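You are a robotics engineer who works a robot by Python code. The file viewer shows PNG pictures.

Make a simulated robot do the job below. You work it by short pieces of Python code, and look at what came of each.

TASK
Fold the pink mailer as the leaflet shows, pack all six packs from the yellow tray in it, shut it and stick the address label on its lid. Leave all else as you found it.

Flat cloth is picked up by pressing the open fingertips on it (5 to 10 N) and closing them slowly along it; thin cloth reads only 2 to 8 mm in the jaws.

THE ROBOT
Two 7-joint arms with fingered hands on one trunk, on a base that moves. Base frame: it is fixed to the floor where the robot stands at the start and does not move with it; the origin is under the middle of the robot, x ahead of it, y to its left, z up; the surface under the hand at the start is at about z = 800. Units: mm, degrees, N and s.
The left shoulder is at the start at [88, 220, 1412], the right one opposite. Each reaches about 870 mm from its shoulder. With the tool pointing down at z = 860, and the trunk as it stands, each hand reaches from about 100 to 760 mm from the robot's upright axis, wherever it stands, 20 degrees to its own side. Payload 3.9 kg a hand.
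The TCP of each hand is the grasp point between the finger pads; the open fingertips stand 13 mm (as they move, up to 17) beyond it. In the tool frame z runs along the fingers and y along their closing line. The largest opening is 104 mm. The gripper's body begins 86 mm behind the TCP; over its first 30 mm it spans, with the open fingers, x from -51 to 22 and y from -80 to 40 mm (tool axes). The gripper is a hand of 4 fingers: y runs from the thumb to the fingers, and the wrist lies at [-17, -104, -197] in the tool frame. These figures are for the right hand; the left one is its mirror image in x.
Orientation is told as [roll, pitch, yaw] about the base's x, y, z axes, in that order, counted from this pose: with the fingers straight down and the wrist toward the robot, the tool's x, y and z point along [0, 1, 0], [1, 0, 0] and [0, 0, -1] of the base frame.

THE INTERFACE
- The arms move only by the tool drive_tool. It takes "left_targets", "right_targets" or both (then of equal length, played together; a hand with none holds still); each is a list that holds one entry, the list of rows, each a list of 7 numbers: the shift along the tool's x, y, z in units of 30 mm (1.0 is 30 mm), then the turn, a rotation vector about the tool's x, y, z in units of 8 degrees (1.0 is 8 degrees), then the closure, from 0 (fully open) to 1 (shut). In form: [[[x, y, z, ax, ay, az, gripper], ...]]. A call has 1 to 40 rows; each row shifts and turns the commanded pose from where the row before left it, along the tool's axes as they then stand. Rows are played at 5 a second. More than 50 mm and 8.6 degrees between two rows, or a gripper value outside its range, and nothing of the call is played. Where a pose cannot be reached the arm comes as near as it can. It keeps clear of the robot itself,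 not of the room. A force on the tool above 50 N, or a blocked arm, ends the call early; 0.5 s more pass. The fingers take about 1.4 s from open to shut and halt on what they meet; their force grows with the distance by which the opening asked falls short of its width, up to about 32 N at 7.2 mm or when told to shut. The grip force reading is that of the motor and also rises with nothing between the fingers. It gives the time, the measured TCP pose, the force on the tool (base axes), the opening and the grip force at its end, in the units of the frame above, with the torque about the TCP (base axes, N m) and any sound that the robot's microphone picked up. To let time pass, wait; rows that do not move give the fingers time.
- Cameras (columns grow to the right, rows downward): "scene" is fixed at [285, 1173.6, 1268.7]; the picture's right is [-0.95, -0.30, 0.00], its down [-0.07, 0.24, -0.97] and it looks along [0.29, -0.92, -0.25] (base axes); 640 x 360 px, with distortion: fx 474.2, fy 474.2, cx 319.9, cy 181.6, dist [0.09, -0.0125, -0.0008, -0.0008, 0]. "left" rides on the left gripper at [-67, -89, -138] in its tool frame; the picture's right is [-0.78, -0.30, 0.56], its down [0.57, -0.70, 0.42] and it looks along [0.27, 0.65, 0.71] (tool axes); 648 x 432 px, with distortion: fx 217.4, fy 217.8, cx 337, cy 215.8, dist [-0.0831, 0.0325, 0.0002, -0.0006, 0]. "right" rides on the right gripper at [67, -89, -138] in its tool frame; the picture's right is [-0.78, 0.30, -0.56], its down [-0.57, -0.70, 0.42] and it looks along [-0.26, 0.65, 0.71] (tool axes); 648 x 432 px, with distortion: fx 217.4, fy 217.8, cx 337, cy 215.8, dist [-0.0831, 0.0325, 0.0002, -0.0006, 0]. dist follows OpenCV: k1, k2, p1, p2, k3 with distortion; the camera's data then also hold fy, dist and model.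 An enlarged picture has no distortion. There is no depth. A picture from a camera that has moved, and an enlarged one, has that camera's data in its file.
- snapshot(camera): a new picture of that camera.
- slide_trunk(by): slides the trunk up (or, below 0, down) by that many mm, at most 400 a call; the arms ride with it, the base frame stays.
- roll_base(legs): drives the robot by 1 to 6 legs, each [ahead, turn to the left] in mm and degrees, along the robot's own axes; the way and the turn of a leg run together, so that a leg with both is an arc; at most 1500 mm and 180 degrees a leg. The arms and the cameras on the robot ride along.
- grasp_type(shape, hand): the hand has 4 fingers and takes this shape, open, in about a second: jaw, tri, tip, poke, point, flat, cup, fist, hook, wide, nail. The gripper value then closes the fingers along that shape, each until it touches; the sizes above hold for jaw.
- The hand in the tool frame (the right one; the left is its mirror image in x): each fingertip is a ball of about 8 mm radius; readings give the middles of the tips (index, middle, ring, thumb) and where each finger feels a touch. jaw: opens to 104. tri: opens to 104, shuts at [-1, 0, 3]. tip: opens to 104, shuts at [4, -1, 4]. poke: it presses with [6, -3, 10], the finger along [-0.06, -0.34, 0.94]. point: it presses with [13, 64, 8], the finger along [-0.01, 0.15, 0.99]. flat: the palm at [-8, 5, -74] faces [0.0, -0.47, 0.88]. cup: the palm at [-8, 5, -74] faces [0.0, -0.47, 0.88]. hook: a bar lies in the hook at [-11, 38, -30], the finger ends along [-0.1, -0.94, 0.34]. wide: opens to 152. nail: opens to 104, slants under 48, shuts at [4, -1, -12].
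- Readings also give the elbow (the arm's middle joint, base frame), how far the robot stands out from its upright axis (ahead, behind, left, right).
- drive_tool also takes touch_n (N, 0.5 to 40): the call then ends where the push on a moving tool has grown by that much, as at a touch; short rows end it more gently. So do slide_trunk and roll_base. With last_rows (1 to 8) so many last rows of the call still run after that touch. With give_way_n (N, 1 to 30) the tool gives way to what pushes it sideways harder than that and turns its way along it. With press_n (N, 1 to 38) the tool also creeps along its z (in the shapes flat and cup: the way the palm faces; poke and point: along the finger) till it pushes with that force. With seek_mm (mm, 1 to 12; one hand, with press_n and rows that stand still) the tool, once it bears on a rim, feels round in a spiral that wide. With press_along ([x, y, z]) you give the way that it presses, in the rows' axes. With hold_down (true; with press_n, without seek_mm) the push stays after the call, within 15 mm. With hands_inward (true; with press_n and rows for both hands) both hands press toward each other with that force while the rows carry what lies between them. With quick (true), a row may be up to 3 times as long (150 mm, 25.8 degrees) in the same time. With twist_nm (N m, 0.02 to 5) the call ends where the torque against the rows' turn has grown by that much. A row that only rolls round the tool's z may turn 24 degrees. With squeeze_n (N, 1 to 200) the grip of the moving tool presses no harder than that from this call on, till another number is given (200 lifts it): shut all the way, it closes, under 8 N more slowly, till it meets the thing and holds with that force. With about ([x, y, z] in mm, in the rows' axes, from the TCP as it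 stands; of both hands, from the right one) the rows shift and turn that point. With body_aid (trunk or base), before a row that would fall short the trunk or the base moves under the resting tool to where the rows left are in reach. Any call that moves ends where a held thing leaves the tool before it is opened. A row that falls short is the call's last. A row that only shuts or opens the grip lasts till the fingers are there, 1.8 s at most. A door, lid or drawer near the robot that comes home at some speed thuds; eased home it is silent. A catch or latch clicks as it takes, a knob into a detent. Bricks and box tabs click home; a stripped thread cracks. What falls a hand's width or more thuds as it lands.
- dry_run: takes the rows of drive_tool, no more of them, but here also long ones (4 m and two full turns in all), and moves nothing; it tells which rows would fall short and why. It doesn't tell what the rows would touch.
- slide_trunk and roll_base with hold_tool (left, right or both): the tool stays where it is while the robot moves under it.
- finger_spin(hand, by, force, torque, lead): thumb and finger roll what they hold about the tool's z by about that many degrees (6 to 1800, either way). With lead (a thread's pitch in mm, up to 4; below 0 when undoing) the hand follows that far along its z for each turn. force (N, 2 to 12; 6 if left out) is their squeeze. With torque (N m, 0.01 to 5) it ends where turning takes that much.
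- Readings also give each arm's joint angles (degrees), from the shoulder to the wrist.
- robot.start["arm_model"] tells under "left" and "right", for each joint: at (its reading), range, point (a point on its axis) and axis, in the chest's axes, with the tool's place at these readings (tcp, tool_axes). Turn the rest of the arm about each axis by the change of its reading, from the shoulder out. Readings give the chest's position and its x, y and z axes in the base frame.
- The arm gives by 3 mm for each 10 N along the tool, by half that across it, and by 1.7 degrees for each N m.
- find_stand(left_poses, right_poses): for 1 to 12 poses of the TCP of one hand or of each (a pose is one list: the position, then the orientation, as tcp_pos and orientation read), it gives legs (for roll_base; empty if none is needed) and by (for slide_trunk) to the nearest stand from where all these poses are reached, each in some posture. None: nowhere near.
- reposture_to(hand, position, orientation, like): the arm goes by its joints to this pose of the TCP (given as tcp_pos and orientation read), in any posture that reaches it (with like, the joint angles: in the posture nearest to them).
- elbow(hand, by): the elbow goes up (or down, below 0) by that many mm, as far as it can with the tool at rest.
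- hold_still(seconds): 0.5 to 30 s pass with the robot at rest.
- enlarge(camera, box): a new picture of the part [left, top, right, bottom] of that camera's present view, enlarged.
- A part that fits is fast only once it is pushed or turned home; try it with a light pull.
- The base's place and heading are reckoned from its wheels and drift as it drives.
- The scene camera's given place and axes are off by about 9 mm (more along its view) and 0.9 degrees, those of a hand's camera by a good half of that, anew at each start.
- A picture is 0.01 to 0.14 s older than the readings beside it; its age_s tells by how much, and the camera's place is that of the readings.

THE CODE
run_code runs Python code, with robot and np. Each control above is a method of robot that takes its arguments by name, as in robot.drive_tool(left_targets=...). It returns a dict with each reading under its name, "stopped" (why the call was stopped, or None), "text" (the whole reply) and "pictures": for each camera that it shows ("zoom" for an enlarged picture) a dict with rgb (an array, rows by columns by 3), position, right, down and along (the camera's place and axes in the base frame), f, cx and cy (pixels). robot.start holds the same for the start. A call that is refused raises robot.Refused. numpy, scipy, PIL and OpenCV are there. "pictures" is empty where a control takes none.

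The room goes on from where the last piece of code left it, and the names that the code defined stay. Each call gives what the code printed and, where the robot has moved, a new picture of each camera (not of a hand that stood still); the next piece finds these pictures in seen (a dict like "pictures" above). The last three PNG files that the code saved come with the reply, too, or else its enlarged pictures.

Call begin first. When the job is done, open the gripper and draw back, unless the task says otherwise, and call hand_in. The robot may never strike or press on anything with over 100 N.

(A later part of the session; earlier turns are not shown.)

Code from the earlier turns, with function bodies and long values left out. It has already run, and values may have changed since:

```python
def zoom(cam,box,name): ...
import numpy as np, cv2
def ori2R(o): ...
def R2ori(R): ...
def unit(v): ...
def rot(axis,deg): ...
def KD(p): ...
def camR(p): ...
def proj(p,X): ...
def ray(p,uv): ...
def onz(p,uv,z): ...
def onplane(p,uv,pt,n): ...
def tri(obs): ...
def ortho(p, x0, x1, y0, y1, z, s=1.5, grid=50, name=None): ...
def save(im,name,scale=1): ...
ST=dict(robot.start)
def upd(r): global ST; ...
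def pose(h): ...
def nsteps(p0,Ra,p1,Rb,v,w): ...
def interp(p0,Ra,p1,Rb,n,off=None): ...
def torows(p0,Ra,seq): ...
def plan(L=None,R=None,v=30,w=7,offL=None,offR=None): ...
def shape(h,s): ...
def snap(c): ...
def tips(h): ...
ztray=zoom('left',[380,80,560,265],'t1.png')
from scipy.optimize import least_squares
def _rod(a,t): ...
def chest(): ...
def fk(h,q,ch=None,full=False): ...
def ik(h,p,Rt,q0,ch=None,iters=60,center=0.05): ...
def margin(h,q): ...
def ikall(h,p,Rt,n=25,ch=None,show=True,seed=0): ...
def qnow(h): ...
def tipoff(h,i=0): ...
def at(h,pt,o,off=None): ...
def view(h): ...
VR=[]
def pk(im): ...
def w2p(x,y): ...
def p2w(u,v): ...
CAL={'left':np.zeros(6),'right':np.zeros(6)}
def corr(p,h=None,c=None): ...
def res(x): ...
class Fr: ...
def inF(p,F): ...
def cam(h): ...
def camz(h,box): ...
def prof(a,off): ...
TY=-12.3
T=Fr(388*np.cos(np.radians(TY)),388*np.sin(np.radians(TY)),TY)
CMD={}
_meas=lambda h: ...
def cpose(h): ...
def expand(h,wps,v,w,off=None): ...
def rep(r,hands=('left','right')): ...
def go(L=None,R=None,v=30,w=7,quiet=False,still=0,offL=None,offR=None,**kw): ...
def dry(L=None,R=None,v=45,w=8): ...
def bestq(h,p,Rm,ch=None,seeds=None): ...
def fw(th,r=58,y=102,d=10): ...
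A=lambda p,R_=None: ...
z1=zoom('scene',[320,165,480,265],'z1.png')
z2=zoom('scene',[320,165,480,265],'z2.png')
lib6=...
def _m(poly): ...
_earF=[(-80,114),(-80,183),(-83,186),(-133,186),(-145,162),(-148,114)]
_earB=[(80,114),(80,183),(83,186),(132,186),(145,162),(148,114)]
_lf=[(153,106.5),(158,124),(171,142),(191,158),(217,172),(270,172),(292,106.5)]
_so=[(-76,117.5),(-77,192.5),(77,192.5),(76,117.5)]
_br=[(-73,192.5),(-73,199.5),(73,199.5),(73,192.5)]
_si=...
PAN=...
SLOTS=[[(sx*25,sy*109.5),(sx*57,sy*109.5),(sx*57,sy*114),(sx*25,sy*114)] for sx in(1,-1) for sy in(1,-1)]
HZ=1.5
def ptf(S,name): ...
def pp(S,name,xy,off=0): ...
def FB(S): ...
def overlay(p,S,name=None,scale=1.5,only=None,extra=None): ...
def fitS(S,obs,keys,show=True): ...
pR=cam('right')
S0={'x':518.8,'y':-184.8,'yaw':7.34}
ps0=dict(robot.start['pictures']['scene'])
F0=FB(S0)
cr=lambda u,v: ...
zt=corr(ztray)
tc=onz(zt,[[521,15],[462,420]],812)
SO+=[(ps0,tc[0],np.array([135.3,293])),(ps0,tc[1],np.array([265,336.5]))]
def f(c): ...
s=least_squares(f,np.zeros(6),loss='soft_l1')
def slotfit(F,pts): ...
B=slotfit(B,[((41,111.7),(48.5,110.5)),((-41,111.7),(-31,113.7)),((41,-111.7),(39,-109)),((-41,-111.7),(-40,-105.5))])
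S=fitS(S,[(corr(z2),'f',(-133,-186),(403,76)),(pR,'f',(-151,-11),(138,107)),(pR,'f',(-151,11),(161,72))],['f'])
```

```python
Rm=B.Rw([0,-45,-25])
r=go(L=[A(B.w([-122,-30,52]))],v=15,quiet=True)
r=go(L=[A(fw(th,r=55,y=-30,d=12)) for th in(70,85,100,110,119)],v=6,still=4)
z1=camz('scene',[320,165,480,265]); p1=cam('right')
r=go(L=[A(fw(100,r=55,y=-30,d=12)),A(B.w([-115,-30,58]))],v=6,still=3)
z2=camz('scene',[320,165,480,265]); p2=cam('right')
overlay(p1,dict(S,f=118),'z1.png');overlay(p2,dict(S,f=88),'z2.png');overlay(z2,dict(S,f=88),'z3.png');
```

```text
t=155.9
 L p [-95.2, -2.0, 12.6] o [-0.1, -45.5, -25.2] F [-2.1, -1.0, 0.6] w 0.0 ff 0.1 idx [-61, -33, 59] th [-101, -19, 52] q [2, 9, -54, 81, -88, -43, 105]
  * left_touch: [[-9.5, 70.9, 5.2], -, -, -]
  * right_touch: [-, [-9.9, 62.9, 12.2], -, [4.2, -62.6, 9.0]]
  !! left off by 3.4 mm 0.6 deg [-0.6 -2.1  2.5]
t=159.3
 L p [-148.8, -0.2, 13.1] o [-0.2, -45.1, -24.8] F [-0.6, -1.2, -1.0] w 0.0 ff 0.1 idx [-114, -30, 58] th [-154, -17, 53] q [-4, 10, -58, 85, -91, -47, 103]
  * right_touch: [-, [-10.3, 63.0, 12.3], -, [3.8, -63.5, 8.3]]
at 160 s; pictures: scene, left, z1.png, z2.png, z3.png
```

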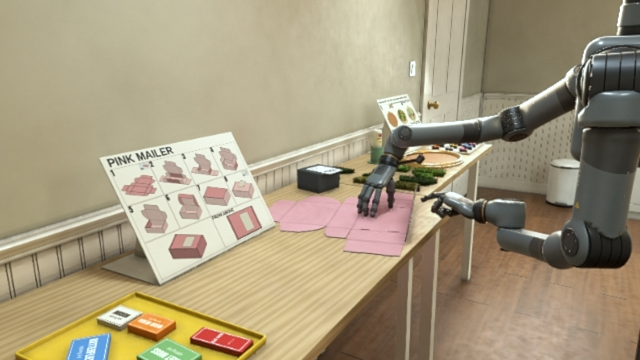

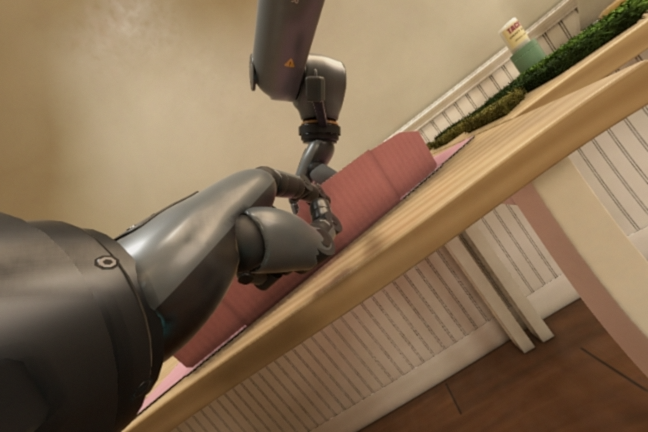

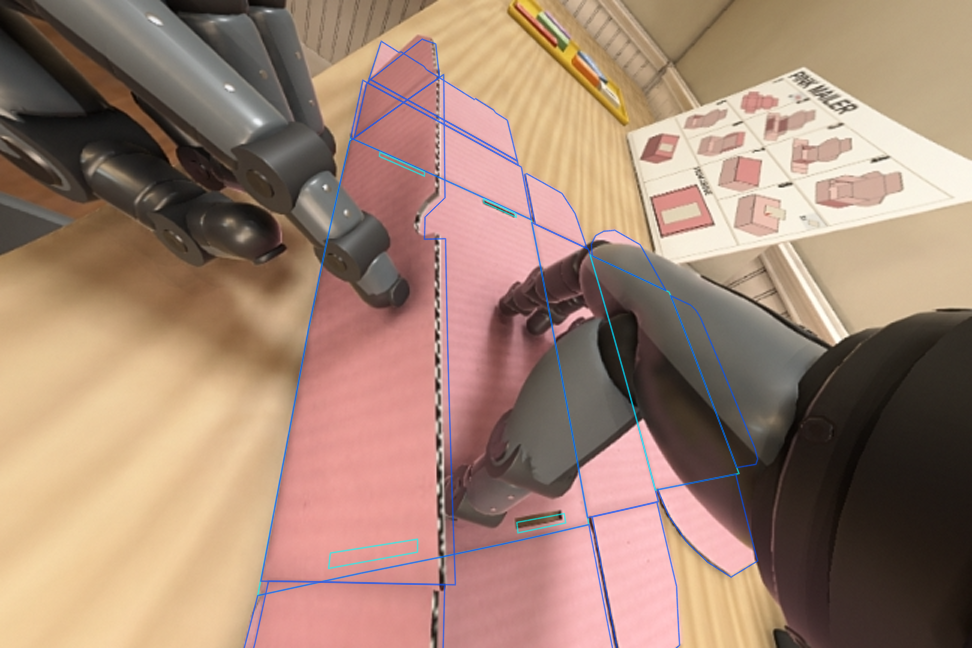

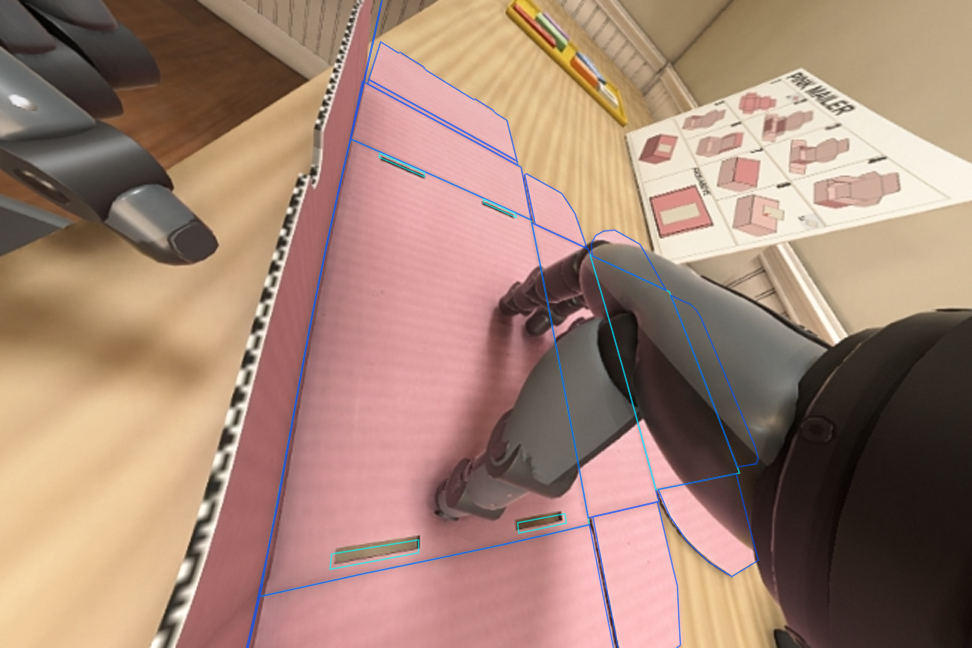

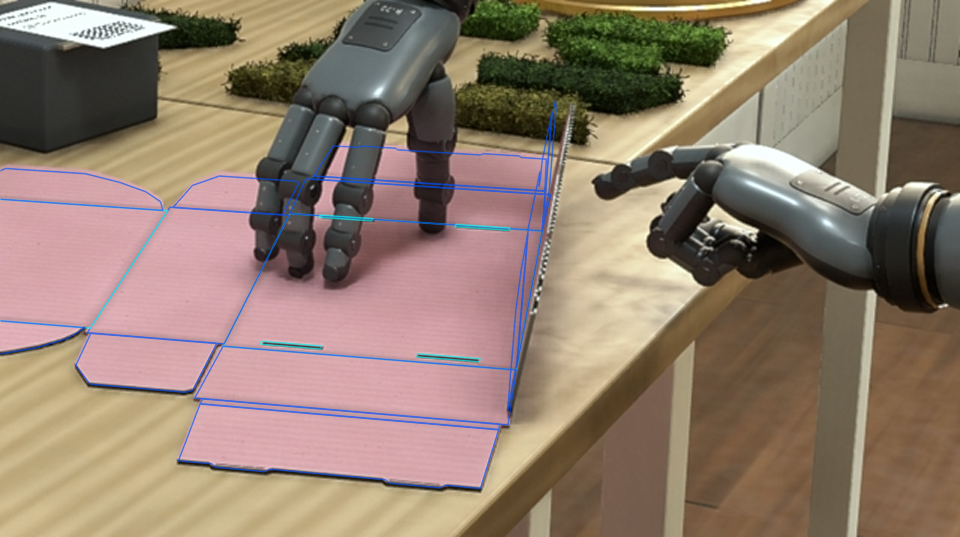

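```python
r=go(L=[A(fw(th,r=53,y=-30,d=12)) for th in(80,100,115,123,129)],v=6,still=5)
p1=cam('right')
r=go(L=[A(fw(105,r=55,y=-30,d=12)),A(B.w([-115,-30,58]))],v=6,still=3)
z2=camz('scene',[320,165,480,265]); p2=cam('right')
overlay(p1,dict(S,f=125),'z1.png',scale=1);overlay(p2,dict(S,f=87),'z2.png',scale=1);
```

```text
t=165.9
 L p [-86.3, -0.9, 7.9] o [0.2, -45.4, -25.4] F [-3.1, 0.2, 0.9] w 0.0 ff 0.1 idx [-52, -31, 55] th [-92, -18, 47] q [3, 9, -54, 80, -88, -43, 106]
  * left_touch: [[-8.8, 70.9, 5.7], -, -, -]
  * right_touch: [-, [-10.2, 63.7, 12.1], -, [3.9, -62.8, 8.8]]
  !! left off by 3.2 mm 0.5 deg [ 0.4 -1.1  3. ]
t=169.1
 L p [-149.6, -0.9, 15.3] o [0.0, -44.9, -25.1] F [-0.7, 0.2, 0.0] w 95.9 ff 0.1 idx [-115, -32, 60] th [-155, -18, 55] q [-4, 10, -58, 86, -90, -47, 102]
  * right_touch: [-, [-10.0, 63.4, 11.5], -, [5.6, -62.9, 8.6]]
  !! left off by 2.8 mm 0.2 deg [ 0.1 -1.1  2.6]
at 169 s; pictures: scene, left, z1.png, z2.png
```

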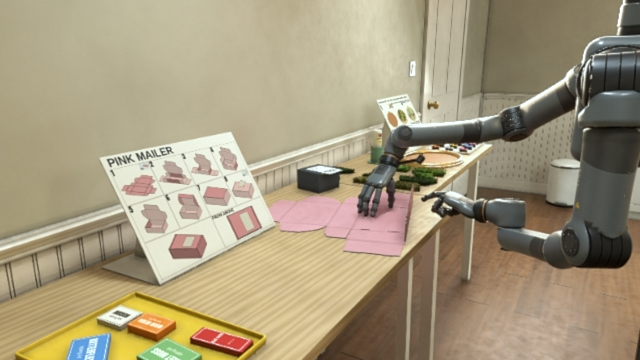

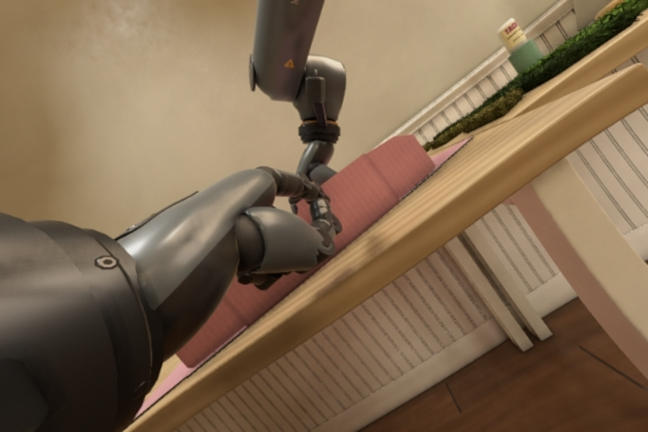

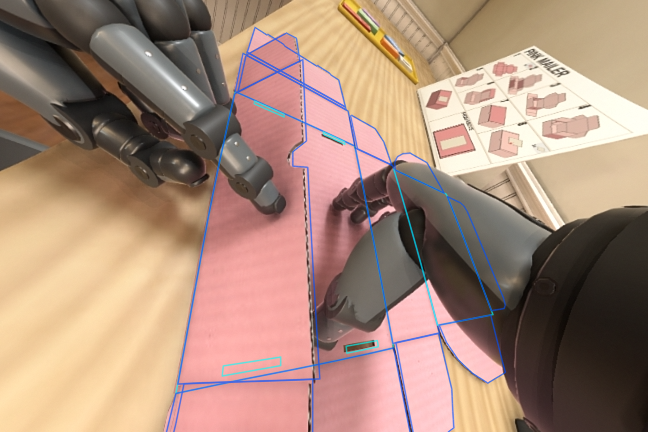

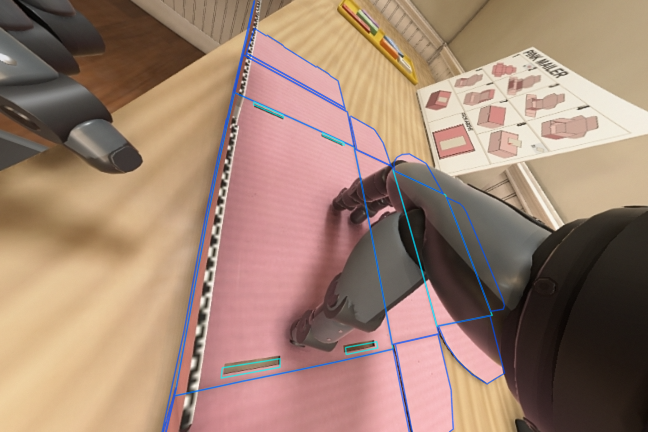

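```python
S['f']=90
r=go(L=[A(B.w([-150,60,100])),(B.w([-120,260,170]),B.Rw([0,0,-30]))],v=25)
p,Rm=pose('right')
r=go(R=[(p+[0,0,110],None),(B.w([-77,-35,125]),B.Rw([0,0,0]),0.45),(B.w([-77,-35,56]),None)],v=20,still=1)
r=go(R=[(None,None,1.0)],still=3,squeeze_n=15)
print(ST['right_fingertips'])
```

```text
t=174.6
 L p [-141.0, 203.9, 132.6] o [0.4, -14.7, -28.7] F [-0.9, -0.2, -0.3] w 95.9 ff 0.1 idx [-94, 163, 149] th [-130, 177, 165] q [-22, 18, -38, 144, -18, -67, 22]
  * left hand out of reach, approached as far as the arm can: row 12 (row 12: the arm would meet the robot's body; short by 24.0 mm and 5.0 degrees)
  * right_touch: [-, [-9.7, 62.1, 12.8], -, [4.4, -62.5, 9.2]]
  !! left off by 70.6 mm 14.8 deg [-21.  -56.1 -37.4]
t=179.0
 R p [-76.0, -35.4, 47.3] o [-0.3, 0.5, 0.1] F [1.0, 0.0, -0.6] w 56.9 ff 0.0 idx [-40, -26, 43] th [-113, -36, 45] q [21, 42, -48, 115, 18, -67, 47]
  !! right off by 8.8 mm 0.6 deg [ 1.  -0.4 -8.7]
t=182.0
 R p [-75.8, -35.3, 47.6] o [-0.3, 0.6, 0.1] F [-0.1, 0.3, 1.0] w 0.1 ff 15.0 idx [-73, -28, 44] th [-88, -35, 46] q [21, 43, -48, 115, 18, -67, 46]
  * right_touch: [[6.7, -2.7, 3.6], [-11.5, -3.6, 3.2], [-29.3, -3.8, 1.7], [0.1, -5.9, 1.4]]
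[[7.2, 2.7, 3.7], [-11.1, 4.0, 2.8], [-29.8, 2.2, 0.9], [0.1, -12.2, 2.2]]
at 182 s; pictures: scene, right, left
```

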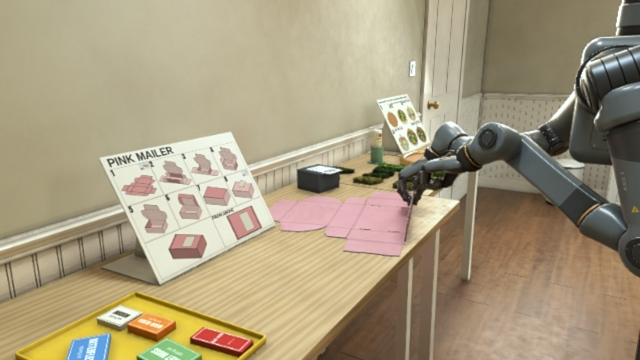

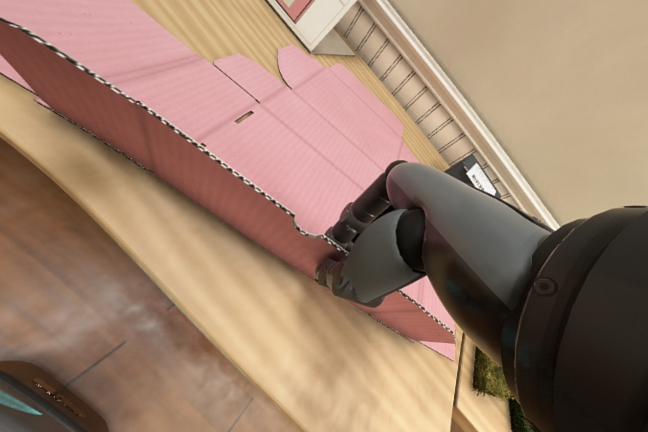

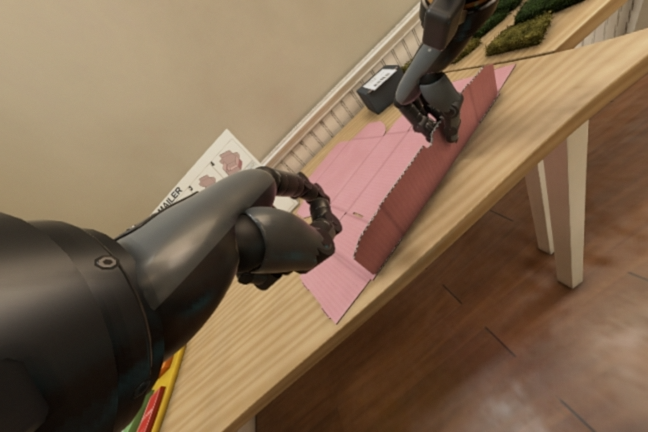

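```python
Bt=Fr(*T.w([46,-15,0])[:2],TY)
CMD.pop('right',None)
p,Rm=pose('right'); pl=B.l(p); Rl=B.R.T@Rm
r=go(R=[(Bt.w(pl+[0,0,1]),Bt.R@Rl)],v=6,w=1.5,still=2)
B=Bt;FREF=B;S.update(x=B.o[0],y=B.o[1],yaw=B.yaw)
overlay(camz('scene',[260,150,480,280]),S,'z1.png');
r=upd(robot.elbow(hand='left',by=200));rep(r,['left'])
```

```text
t=187.1
 R p [-173.0, 57.7, 49.3] o [-0.3, 0.4, -15.9] F [-0.3, -0.4, 0.1] w 0.1 ff 15.3 idx [-169, 64, 46] th [-184, 61, 47] q [12, 32, -61, 126, -8, -88, 69]
  * right_touch: [[6.8, -1.6, 3.3], [-11.3, -3.0, 5.1], [-28.6, -5.4, 1.0], [-0.4, -4.1, 1.9]]
  !! right off by 2.6 mm 0.2 deg [-2.4 -0.6  0.7]
t=187.6
 L p [-86.5, 112.0, 132.2] o [0.5, -14.9, -12.6] F [-0.1, 0.3, 0.0] w 95.9 ff 0.1 idx [-30, 86, 149] th [-69, 90, 165] q [-22, 18, -38, 144, -18, -67, 22]
  * left hand out of reach, approached as far as the arm can: row 1
  * right_touch: [[7.1, -2.6, 4.4], [-10.9, -2.9, 3.5], [-29.4, -5.7, 1.3], [-1.3, -4.1, 1.6]]
at 188 s; pictures: scene, right, z1.png
```

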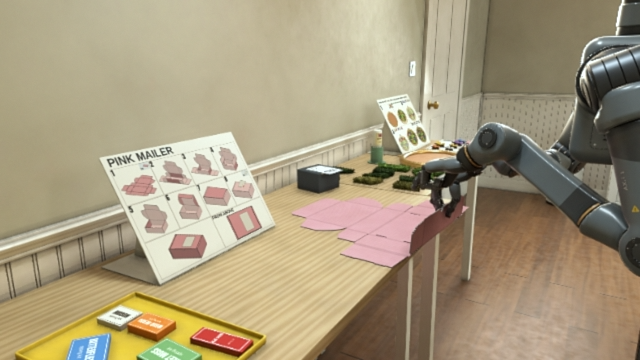

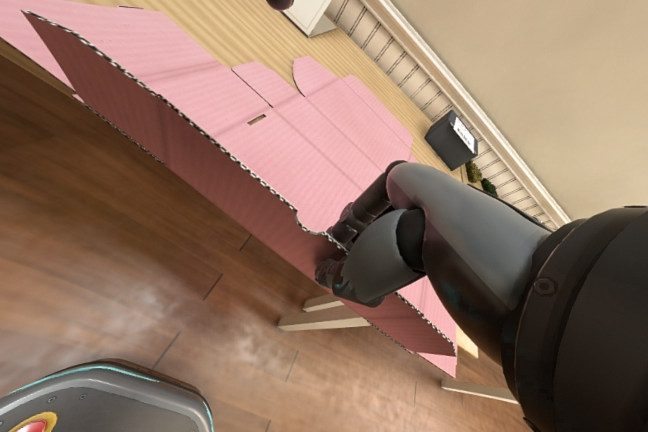

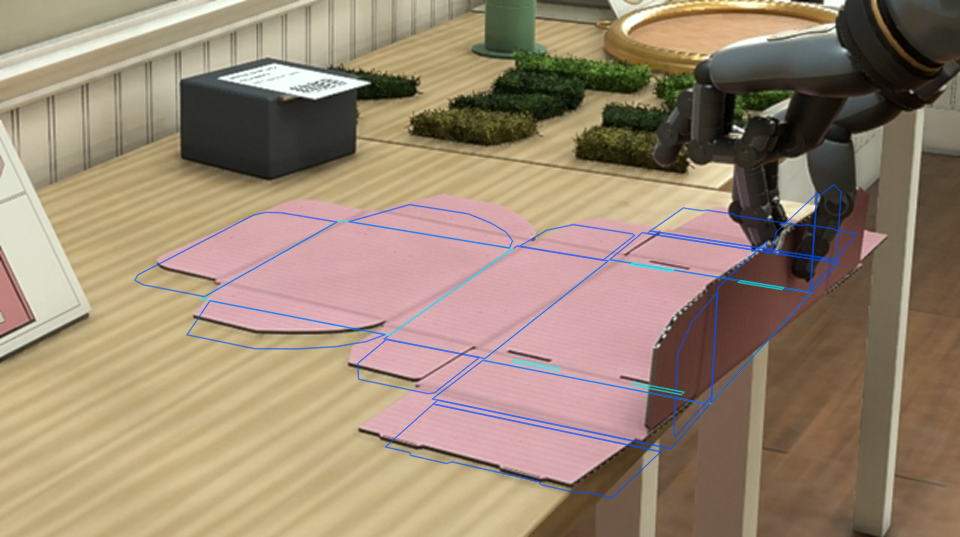

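```python
r=go(L=[(B.w([0,170,140]),B.Rw([0,-5,-20])),(B.w([40,260,170]),B.Rw([0,5,-35]))],v=25)
r=upd(robot.elbow(hand='left',by=150));rep(r,['left'])
pL=cam('left'); ortho(inF(pL,B),-150,400,-320,300,3,s=1.6,grid=50,name='z1.png');
```

```text
t=190.7
 L p [39.6, 260.9, 169.8] o [-0.2, 5.2, -35.0] F [-0.2, -0.2, -0.1] w 95.9 ff 0.0 idx [83, 214, 165] th [56, 228, 193] q [14, 31, -1, 119, 46, -96, -8]
  * right_touch: [[6.9, -0.4, 3.4], [-10.8, -3.1, 3.0], [-29.1, -4.3, 1.0], [-0.5, -5.6, 1.8]]
t=192.2
 L p [39.5, 260.6, 169.8] o [-0.1, 5.3, -35.0] F [0.4, -0.4, 1.0] w 95.9 ff 0.0 idx [83, 214, 165] th [56, 228, 193] q [18, 70, -21, 122, 68, -66, 9]
  * right_touch: [[7.6, -1.4, 4.3], [-10.8, -3.0, 2.8], [-28.3, -4.7, 1.1], [-0.8, -4.8, 2.4]]
at 192 s; pictures: scene, left, z1.png
```

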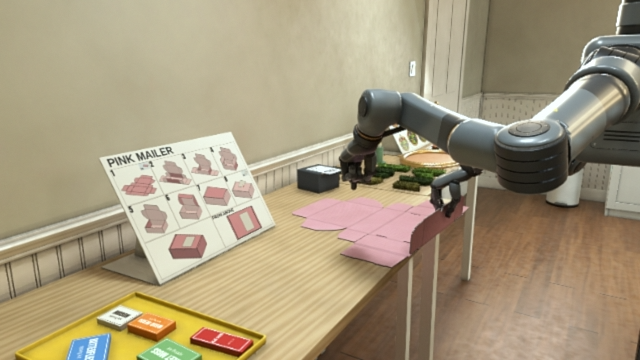

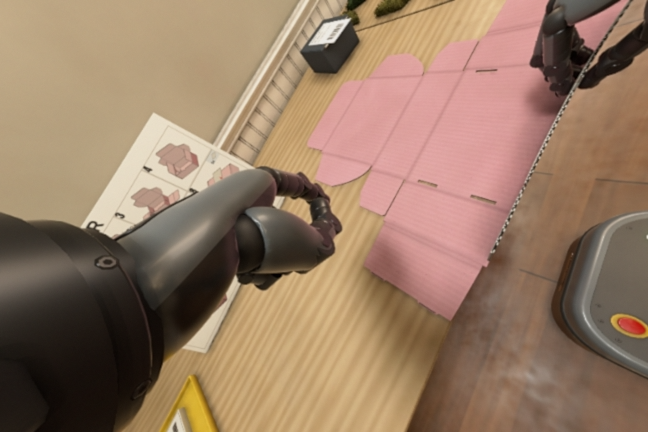

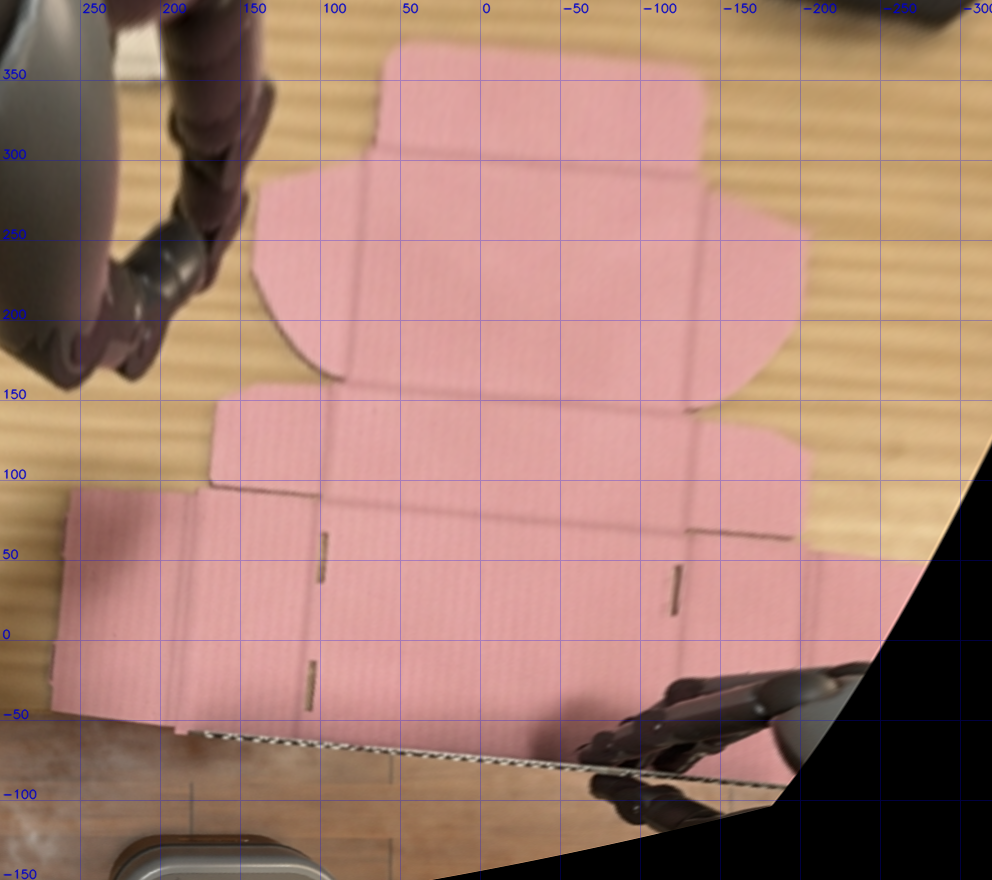

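```python
B=slotfit(B,[((41,111.7),(52,98)),((-41,111.7),(-28.5,105.5)),((41,-111.7),(31,-123))]);FREF=B;print(B);S.update(x=B.o[0],y=B.o[1],yaw=B.yaw)
pt=np.array([521.2,675.1,1059.2]);Rt=ori2R([0.6,-0.5,32.6])
c=proj(robot.start['pictures']['scene'],pt+[-40,0,70])[0]
pz=camz('scene',[int(c[0]-100),int(c[1]-85),int(c[0]+100),int(c[1]+85)])
def bp(uv,x): return np.round((onplane(pz,uv,pt+Rt[:,0]*x,Rt[:,0])[0]-pt)@Rt)
for n,uv,x in [('ring MCP',(226,180),33),('ring PIP curl',(228,264),33),('ring DIP',(272,260),32),('ring tip',(292,243),31),('poke idx PIP',(207,262),-10),('poke tip',(282,293),-6),('th MCP poke',(340,207),-5),
  ('pt idx MCP',(210,170),-11),('pt PIP',(176,228),-12),('pt DIP',(160,272),-12),('pt tip',(160,297),-13),
  ('flat ring PIP',(165,243),35),('flat DIP',(140,278),36),('flat tip',(125,310),37),
  ('nail th base',(325,159),0),('MCP',(350,214),0),('IP',(353,259),0),('tip',(318,269),0),
  ('palm top1',(250,122),11),('palm top2',(325,80),11),('palm bot',(385,125),11),('flange top',(335,30),17),('flange bot',(430,100),17),('flange c',(380,65),17)]:
    print(n,bp(uv,x))
for h in('left',):
    q=qnow(h);p,Rm,pts,axs=fk(h,q,full=True); print(np.round((pts[4:]-p)@Rm),np.round(axs[4:]@Rm,2))
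```

```text
Fr(419.9,-116.0,-17.79)
ring MCP [ 33.  26. -80.]
ring PIP curl [ 33.  27. -33.]
ring DIP [ 32.   2. -33.]
ring tip [ 31.  -9. -41.]
poke idx PIP [-10.  35. -20.]
poke tip [-6. -8.  1.]
th MCP poke [ -5. -44. -49.]
pt idx MCP [-11.  30. -75.]
pt PIP [-12.  51. -42.]
pt DIP [-12.  61. -16.]
pt tip [-13.  62.  -0.]
flat ring PIP [ 35.  59. -48.]
flat DIP [ 36.  73. -30.]
flat tip [ 37.  82. -14.]
nail th base [  0. -35. -80.]
MCP [ -0. -49. -46.]
IP [ -0. -51. -18.]
tip [ -0. -29. -14.]
palm top1 [  11.    9. -106.]
palm top2 [  11.  -33. -128.]
palm bot [  11.  -67. -101.]
flange top [  17.  -38. -156.]
flange bot [  17.  -92. -115.]
flange c [  17.  -63. -136.]
[[ -12. -336. -139.]
 [  17. -104. -197.]
 [  17.  -71. -153.]] [[ 0.14 -0.96  0.22]
 [-0.99 -0.12  0.09]
 [-0.   -0.6  -0.8 ]]
at 192 s; pictures: 154_zoom.png
```

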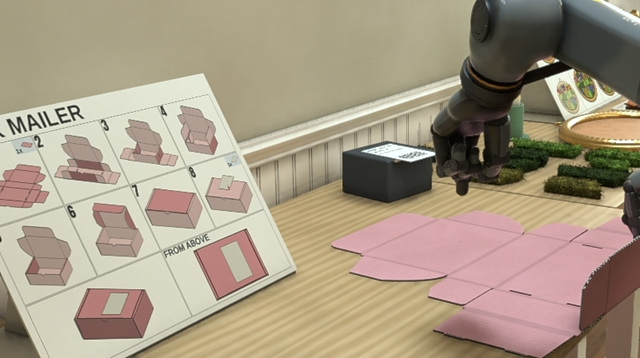

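```python
lib7=r'''
# fingertip tables of the LEFT hand (mirror x for the right)
TIPS={'point':[[-12.7,63.3,-0.8],[10.9,-6.6,-55],[30,-10,-58],[-19.5,31,-26]],
 'flat':[[-16.6,94.9,-23.4],[11.6,105.4,-20.6],[38.5,96.6,-22.8],[-41,56,-46.5]],
 'poke':[[-6,-6,1],[10.5,-3.2,-44],[30.7,-7.5,-50],[-17.7,2.2,-34.6]],
 'hook':[[-10.1,36.4,-14.1],[11.1,38.4,-10.3],[33.4,33.7,-14.2],[-49.1,48,-41.8]],
 'fist':[[-8.5,-4.7,-55.9],[11.2,-6.6,-56.3],[30.5,-10.2,-61.1],[-20.6,17.2,-18.3]]}
def tiptab(h,s,g=0):
    if s in('jaw','tip','tri'):
        a=np.array([[-12,59,3],[11,60,4],[35,60,0],[0,-60,1.]]); b=np.array([[-7,8,4],[11,8,4],[30,8,0],[0,-9,3.]]); t=a+(b-a)*g
        if s=='tip': t[1]=[11.2,-3.9,-48]
        if s!='jaw': t[2]=[29.4,-6.3,-55]
    else: t=np.array(TIPS[s],float)
    return t*([1,1,1] if h=='left' else [-1,1,1])
_ks=np.radians(np.linspace(0,120,121))
def _chain(base,tip,ls,bulge,k):
    a2=_ks; a3=_ks*(1+k); ex=ls[0]+ls[1]*np.cos(a2)+ls[2]*np.cos(a3); ey=ls[1]*np.sin(a2)+ls[2]*np.sin(a3)
    d=np.linalg.norm(tip-base); i=np.argmin(np.abs(np.hypot(ex,ey)-d)); u=(tip-base)/d; n=unit(bulge-u*(bulge@u)); ph=np.arctan2(ey[i],ex[i])
    j1=base+ls[0]*(u*np.cos(ph)+n*np.sin(ph)); j2=j1+ls[1]*(u*np.cos(ph-a2[i])+n*np.sin(ph-a2[i]))
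    return [base,j1,j2,tip]
def spheres(h,tp):
    m=np.array([1,1,1.] if h=='left' else [-1,1,1.]); tp=np.array(tp,float)*m; out=[]
    for i,(b,nm) in enumerate((((-11,30,-77),'idx'),((11,33,-74),'mid'),((33,27,-79),'ring'),((0,-33,-82),'th'))):
        b=np.array(b,float)
        if i<3: u=unit(tp[i]-b); ch=_chain(b,tp[i],(45,25,18),np.array([0,u[2],-u[1]]),0.6); rs=(11,10.5,9.5,8.5)
        else: u=unit(tp[i]-b); ch=_chain(b,tp[i],(38,32,21),np.array([0,-u[2],u[1]]),1.0); rs=(17,14,11.5,9)
        for j in range(3):
            for t in(0,.33,.67): out.append((nm+str(j),ch[j]+(ch[j+1]-ch[j])*t,rs[j]+(rs[j+1]-rs[j])*t))
        out.append((nm+'T',tp[i],rs[3]))
    for x in(-7,12,31):
        for y,z,r in((15,-85,16),(-10,-98,18),(-35,-112,20)): out.append(('palm',np.array([x,y,z],float),r))
    out+=[('flange',np.array([17,-63,-136.]),38),('wrist',np.array([17,-85,-170.]),42),('wrist',np.array([17,-104,-197.]),52),('cam',np.array([-67,-93,-143.]),22),('cam',np.array([-35,-80,-145.]),16)]
    return [o[0] for o in out],np.array([o[1] for o in out])*m,np.array([o[2] for o in out],float)
def _pd(P,poly):
    poly=np.array(poly,float); a=poly; b=np.roll(poly,-1,0); ab=b-a
    ap=P[:,None,:2]-a[None]; t=np.clip((ap*ab).sum(2)/(ab*ab).sum(1),0,1); d=np.linalg.norm(ap-t[...,None]*ab,axis=2).min(1)
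    y=P[:,1:2]; x=P[:,0:1]
    with np.errstate(divide='ignore',invalid='ignore'):
        cr=((a[:,1]>y)!=(b[:,1]>y))&(x<(b[:,0]-a[:,0])*(y-a[:,1])/(b[:,1]-a[:,1])+a[:,0])
    d[cr.sum(1)%2==1]=0
    return np.hypot(d,P[:,2]-HZ)-1.5
def clear(S,h,p,Rm,tp,lim=8,show=True,table=True):
    """p, Rm in the world. Gives {panel:(gap,part)} for gaps under lim."""
    nm,C,r=spheres(h,tp); W=p+C@Rm.T; Lc=FB(S).l(W); out={}
    for n in PAN:
        Rp,t=ptf(S,n); d=_pd((Lc-t)@Rp,PAN[n][3])-r; i=d.argmin()
        if d[i]<lim: out[n]=(int(round(d[i])),nm[i])
    if table:
        t=T.l(W); d=np.where(t[:,0]>0,t[:,2],np.hypot(t[:,0],np.maximum(t[:,2],0)))-r; i=d.argmin()
        if d[i]<lim: out['TABLE']=(int(round(d[i])),nm[i])
    if show: print('   ',out)
    return out
def hh(pl,Rl,tl,pr,Rr,tr):
    n1,C1,r1=spheres('left',tl); n2,C2,r2=spheres('right',tr); D=np.linalg.norm((pl+C1@Rl.T)[:,None]-(pr+C2@Rr.T)[None],axis=2)-r1[:,None]-r2[None]
    i,j=np.unravel_index(D.argmin(),D.shape); return int(D[i,j]),n1[i],n2[j]
def stand(dx=0,dy=0,dth=0,dz=0):
    c,C=chest(); return (c+T.R@[dx,dy,0]+[0,0,dz],rot([0,0,1],dth)@C)
def marg(tests,ch=None):
    out=[]
    for h,p,Rm in tests:
        q=bestq(h,p,Rm,ch); out.append(-1 if q is None else int(margin(h,q)))
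    return out
'''
open('lib7.py','w').write(lib7); exec(lib7)
fl=tiptab('left','flat'); ptl=tiptab('left','point')
print('flat under flap')
for th in(0,20,40,60,80):
    S2=dict(S,b=th,lid=10 if th else 0,lfL=15)
    Rm=B.R@rot([0,-1,0],th*0.8)@ori2R([0,-15,-80]); 
    tip=pp(S2,'lid',(215,95),-10) if th else np.array([215,160,10])
    p,_=at('left',B.w(tip),Rm,fl[1]); print(th,np.round(tip)); clear(S2,'left',p,Rm,fl)
print('point behind')
for th in(50,70,90,110,125):
    S2=dict(S,b=th,lid=15)
    for yaw,pit in((-90,-20),(-100,-30)):
        Rm=B.Rw([0,pit,yaw]); tip=pp(S2,'lid',(200,70),-10); p,_=at('left',B.w(tip),Rm,ptl[0]); print(th,yaw,np.round(tip),end=''); clear(S2,'left',p,Rm,ptl)
```

```text
flat under flap
0 [215 160  10]
    {'lfL': (-5, 'mid2'), 'TABLE': (1, 'ringT')}
20 [207.  95.  51.]
    {'lid': (-9, 'idx2'), 'lfL': (-12, 'mid1')}
40 [182.  95.  92.]
    {'lid': (-9, 'idxT'), 'lfL': (-12, 'mid1')}
60 [145.  95. 123.]
    {'lid': (-9, 'idxT'), 'lfL': (-12, 'mid1')}
80 [ 99.  95. 139.]
    {'lid': (-7, 'idxT'), 'lfL': (-12, 'mid1')}
point behind
50 -90 [154.  70.  99.]    {'lid': (-11, 'idx1'), 'lfL': (-15, 'palm')}
50 -100 [154.  70.  99.]    {'lid': (-12, 'idx1'), 'lfL': (-12, 'idx0')}
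70 -90 [116.  70. 120.]    {'lid': (-7, 'thT'), 'lfL': (-10, 'palm')}
70 -100 [116.  70. 120.]    {'lid': (-1, 'idx2'), 'lfL': (-1, 'thT')}
90 -90 [ 73.  70. 126.]    {'lid': (-3, 'thT'), 'lfL': (-4, 'thT')}
90 -100 [ 73.  70. 126.]    {'lid': (0, 'idxT'), 'lfL': (1, 'thT')}
110 -90 [ 30.  70. 118.]    {'lid': (0, 'idxT'), 'lfL': (1, 'thT')}
110 -100 [ 30.  70. 118.]    {'lid': (0, 'idxT'), 'lfL': (3, 'thT')}
125 -90 [  2.  70. 102.]    {'lid': (0, 'idxT'), 'lfL': (4, 'th2')}
125 -100 [  2.  70. 102.]    {'lid': (0, 'idxT'), 'lfL': (3, 'th2')}
at 192 s; pictures: none, as the robot has not moved
```

```python
def mk(B):
    t=[('right',B.w([-76,-35,30]),B.Rw([0,-10,0])),('right',B.w([12,-25,14]),B.Rw([0,0,70])),('right',B.w([5,-228,14]),B.Rw([0,0,15]))]
    for th in(0,40,75):
        S2=dict(S,b=th,lid=10 if th else 0); Rm=B.R@rot([0,-1,0],th*0.6)@ori2R([0,-15,-65]); tip=pp(S2,'lid',(215,95),-10) if th else np.array([215,160,10])
        t.append(('left',*at('left',B.w(tip),Rm,fl[1])))
    for th in(45,125):
        S2=dict(S,b=th,lid=10); t.append(('left',*at('left',B.w(pp(S2,'lid',(200,70),-10)),B.Rw([0,-30,-100]),ptl[0])))
    return t
Bq=Fr(*T.w([40,-15,0])[:2],TY)
for Bx,nm in((Bq,'square'),):
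  tests=mk(Bx)
  for st in((0,0,0,0),(80,0,0,0),(60,0,-15,0),(60,0,-15,-60),(100,0,-15,0),(60,100,-25,0),(100,100,-25,0)):
    print(nm,st,marg(tests,stand(*st)))
S2=dict(S,b=125,lid=18); jr=tiptab('right','jaw')
for yaw in(0,15,30):
    clear(S2,'right',B.w([5,-228,15]),B.Rw([0,0,yaw]),jr,lim=25)
clear(dict(S,b=85,lid=15),'right',B.w([12,-25,15]),B.Rw([0,0,70]),jr,lim=25);
```

```text
square (0, 0, 0, 0) [25, 36, 24, 47, 67, 57, -1, 51]
square (80, 0, 0, 0) [18, 21, 12, 63, 50, 43, 33, 53]
square (60, 0, -15, 0) [26, 37, 23, 70, 48, 37, 40, 45]
square (60, 0, -15, -60) [19, 30, 15, 60, 38, 32, 42, 37]
square (100, 0, -15, 0) [22, 29, 17, 60, 42, 30, 47, 37]
square (60, 100, -25, 0) [21, 42, 33, 53, 40, 32, 54, 34]
square (100, 100, -25, 0) [16, 33, 26, 46, 35, 27, 60, 27]
    {'lfR': (6, 'cam'), 'eBR': (20, 'idx2'), 'sR': (16, 'idxT'), 'brR': (10, 'idxT'), 'inR': (0, 'midT'), 'TABLE': (2, 'midT')}
    {'eBR': (4, 'idx2'), 'sR': (4, 'idxT'), 'brR': (1, 'idxT'), 'inR': (0, 'midT'), 'TABLE': (2, 'midT')}
    {'eBR': (-8, 'idx1'), 'sR': (0, 'idxT'), 'brR': (1, 'idxT'), 'inR': (0, 'midT'), 'TABLE': (2, 'midT')}
    {'base': (0, 'midT'), 'b': (2, 'ringT'), 'lid': (12, 'ring0'), 'tuck': (17, 'wrist'), 'lfR': (13, 'wrist'), 'TABLE': (2, 'midT')}
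at 192 s; pictures: none, as the robot has not moved
```

```python
r=upd(robot.roll_base(legs=[[60,0],[0,-15]],hold_tool='both'));CMD.clear();rep(r);print(ST['robot x, y, heading'])
p,Rm=pose('right'); PIN=(p.copy(),Rm.copy()); e0=T.w([0,0,0]); ey=T.R[:,1]
def tilt(a): Rr=rot(ey,-a); return (e0+Rr@(PIN[0]-e0),Rr@PIN[1])
r=go(R=[tilt(7),tilt(14)],v=3,w=2,still=3)
camz('scene',[270,150,490,280]); save(cam('left'),'z2.png'); save(camz('scene',[270,150,490,280]),'z1.png')
```

```text
t=196.7
 L p [11.9, 270.7, 168.7] o [-0.1, 4.9, -29.9] F [-0.8, -0.1, 0.0] w 95.9 ff 0.0 idx [60, 228, 164] th [31, 239, 192] q [-38, 66, 27, 140, 69, -64, 6]
 R p [-77.8, -33.2, 49.6] o [-0.3, 0.7, 5.3] F [-0.7, -0.5, -0.2] w 0.1 ff 15.2 idx [-74, -26, 46] th [-89, -34, 47] q [16, 24, -74, 124, -12, -89, 65]
  * right_touch: [[7.8, -1.1, 3.6], [-10.3, -3.4, 2.8], [-27.6, -5.8, 0.3], [-0.8, -5.1, 1.6]]
[1.5, -11.8, -27.2]
t=199.0
 R p [-88.5, -35.6, 42.7] o [-0.3, -13.4, 5.6] F [-0.1, -0.3, 5.2] w 0.1 ff 14.6 idx [-84, -28, 40] th [-99, -37, 38] q [12, 29, -82, 122, -33, -79, 75]
  * right_touch: [[7.6, -1.3, 4.6], [-10.8, -3.9, 2.5], [-29.2, -6.4, 0.4], [-0.7, -4.9, 1.8]]
  !! right off by 3.0 mm 0.3 deg [ 0.3 -1.3  2.7]
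at 199 s; pictures: scene, right, z2.png, z1.png
```

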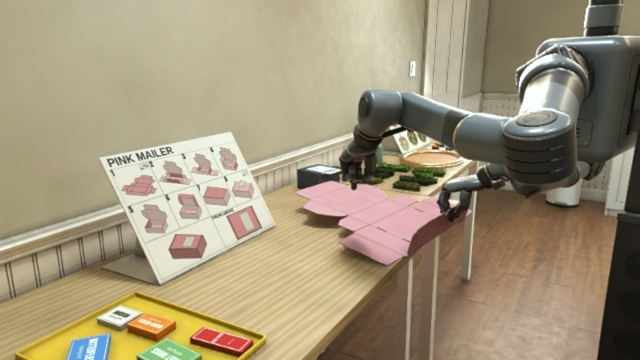

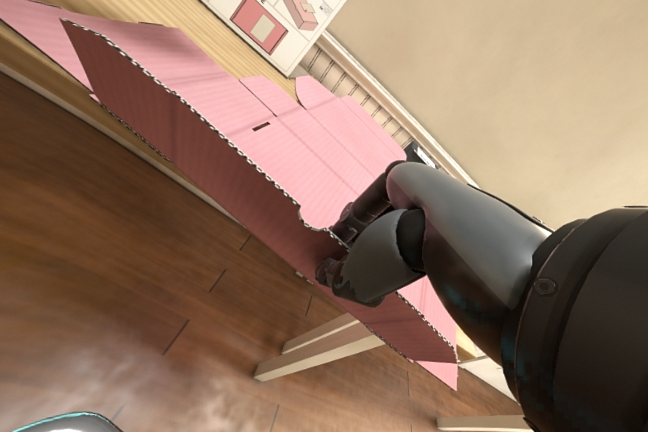

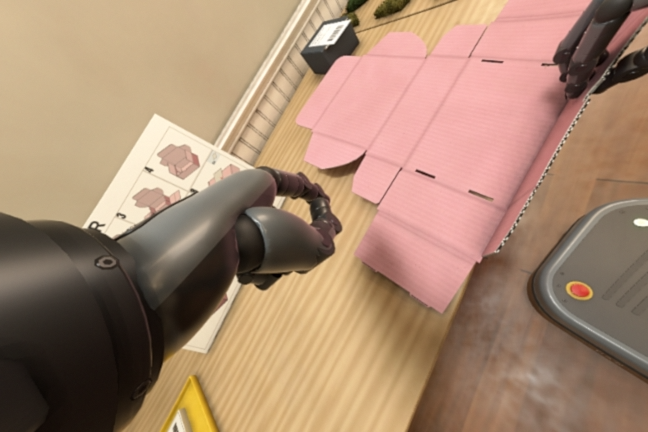

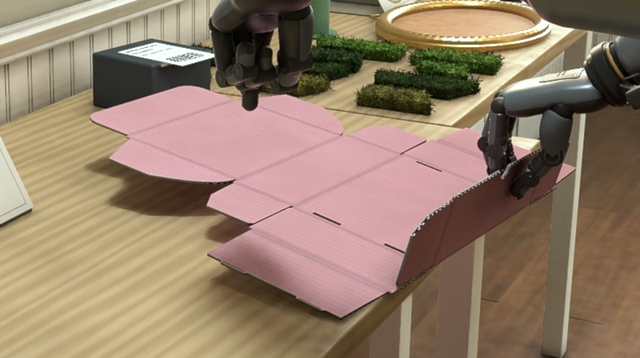

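```python
zs=camz('scene',[270,150,490,280]); pL=cam('left')
for n,a,b in(('flap 270,172',(110,158),(305,160)),('ear 132,186',(208,205),(353,191)),('side 70,271',(208,254),(356,255)),('side -70,271',(341,317),(444,311))):
    X,e=tri([(zs,a),(pL,b)]); print(n,np.round(B.l(X)),e)
print('leaflet corner',B.l([799,-14,800]),B.l([880,390,800]))
shape('left','flat')
RmF=B.Rw([0,-12,-65])
AF=lambda p,R_=None:at('left',B.w(p),RmF if R_ is None else R_,fl[1])
for tp in([190,220,16],[225,120,16]):
    p,Rm=AF(tp); nm,C,rr=spheres('left',fl); W=T.l(p+C@Rm.T); i=np.argmax(W[:,0]+rr); print('front-most',nm[i],np.round(W[i]),'leaflet at',T.l([799,-14,800])); clear(S,'left',p,Rm,fl,lim=15)
dry(L=[AF([170,230,130]),AF([185,225,16]),AF([225,120,16])])
```

```text
flap 270,172 [272. 153.  51.] [1.6, 1.6]
ear 132,186 [135. 175.  34.] [1.1, 1.1]
side 70,271 [ 76. 264.  26.] [1.9, 1.9]
side -70,271 [-60. 268.   3.] [1.4, 1.4]
leaflet corner [329.78352518 212.97123877   0.        ] [283.49022952 622.40246716   0.        ]
front-most ringT [279. 194.  16.] leaflet at [395.64183938 156.53264059   0.        ]
    {'TABLE': (8, 'midT')}
front-most ringT [305.  92.  16.] leaflet at [395.64183938 156.53264059   0.        ]
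    {'lid': (9, 'idxT'), 'lfL': (4, 'midT'), 'TABLE': (8, 'midT')}
every row is in reach
at 200 s; pictures: scene, 161_zoom.png
```

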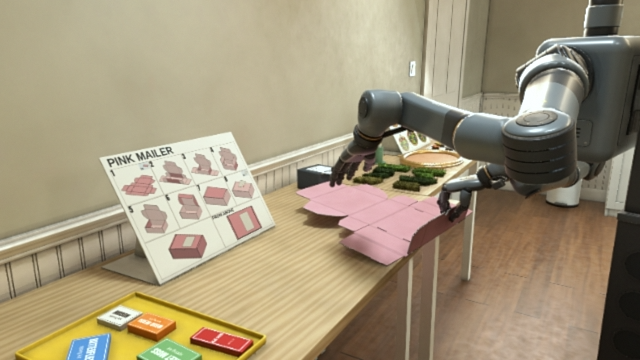

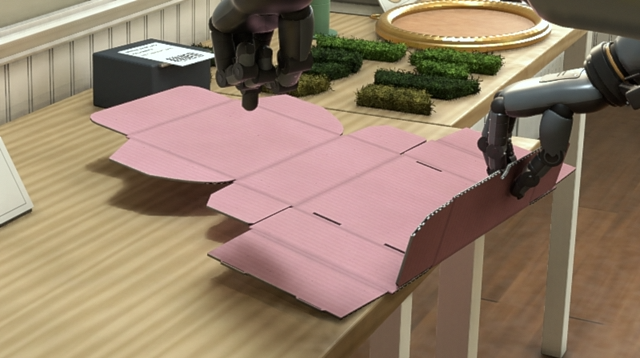

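```python
RmF=B.Rw([0,-13,-77])
dry(L=[AF([200,230,130]),AF([225,215,14]),AF([238,112,14])])
r=go(L=[AF([200,230,130]),AF([225,215,40])],v=22)
r=go(L=[AF([225,215,15]),AF([238,115,15])],v=6,touch_n=4)
print(B.l(tips('left')).round())
save(camz('scene',[270,150,490,280]),'z1.png')
r=go(R=[tilt(7),tilt(0)],v=3,w=2,still=3)
save(camz('scene',[270,150,490,280]),'z2.png')
```

```text
every row is in reach
t=203.3
 L p [191.1, 307.0, -1.8] o [0.3, -13.0, -77.1] F [0.7, -0.2, 0.3] w 95.9 ff 0.1 idx [193, 217, 44] th [160, 255, 56] q [28, 48, -8, 50, 99, -81, -92]
  * right_touch: [[7.9, -1.4, 3.6], [-9.6, -3.2, 3.3], [-28.5, -5.7, 0.5], [-1.5, -5.6, 2.4]]
t=208.8
 L p [203.6, 208.3, -27.2] o [0.2, -13.0, -77.1] F [0.3, -0.9, 0.7] w 95.9 ff 0.2 idx [206, 118, 19] th [173, 156, 31] q [26, 42, -14, 59, 95, -71, -83]
  * right_touch: [[7.9, -0.3, 5.2], [-9.8, -3.2, 3.0], [-27.3, -6.4, 0.1], [-1.1, -4.1, 1.4]]
[[206. 118.  19.]
 [237. 114.  16.]
 [261. 130.  18.]
 [173. 156.  31.]]
t=211.0
 R p [-76.5, -34.5, 49.5] o [-0.3, 0.8, 5.5] F [-0.2, -0.8, -0.5] w 0.1 ff 14.9 idx [-73, -27, 46] th [-88, -36, 47] q [15, 23, -74, 124, -12, -89, 65]
  * left_touch: [-, [9.1, 65.1, -67.3], -, -]
  * right_touch: [[7.8, -1.0, 4.8], [-9.9, -3.7, 2.8], [-28.3, -5.6, 1.0], [-1.7, -4.7, 1.9]]
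at 211 s; pictures: scene, right, left, z1.png, z2.png
```

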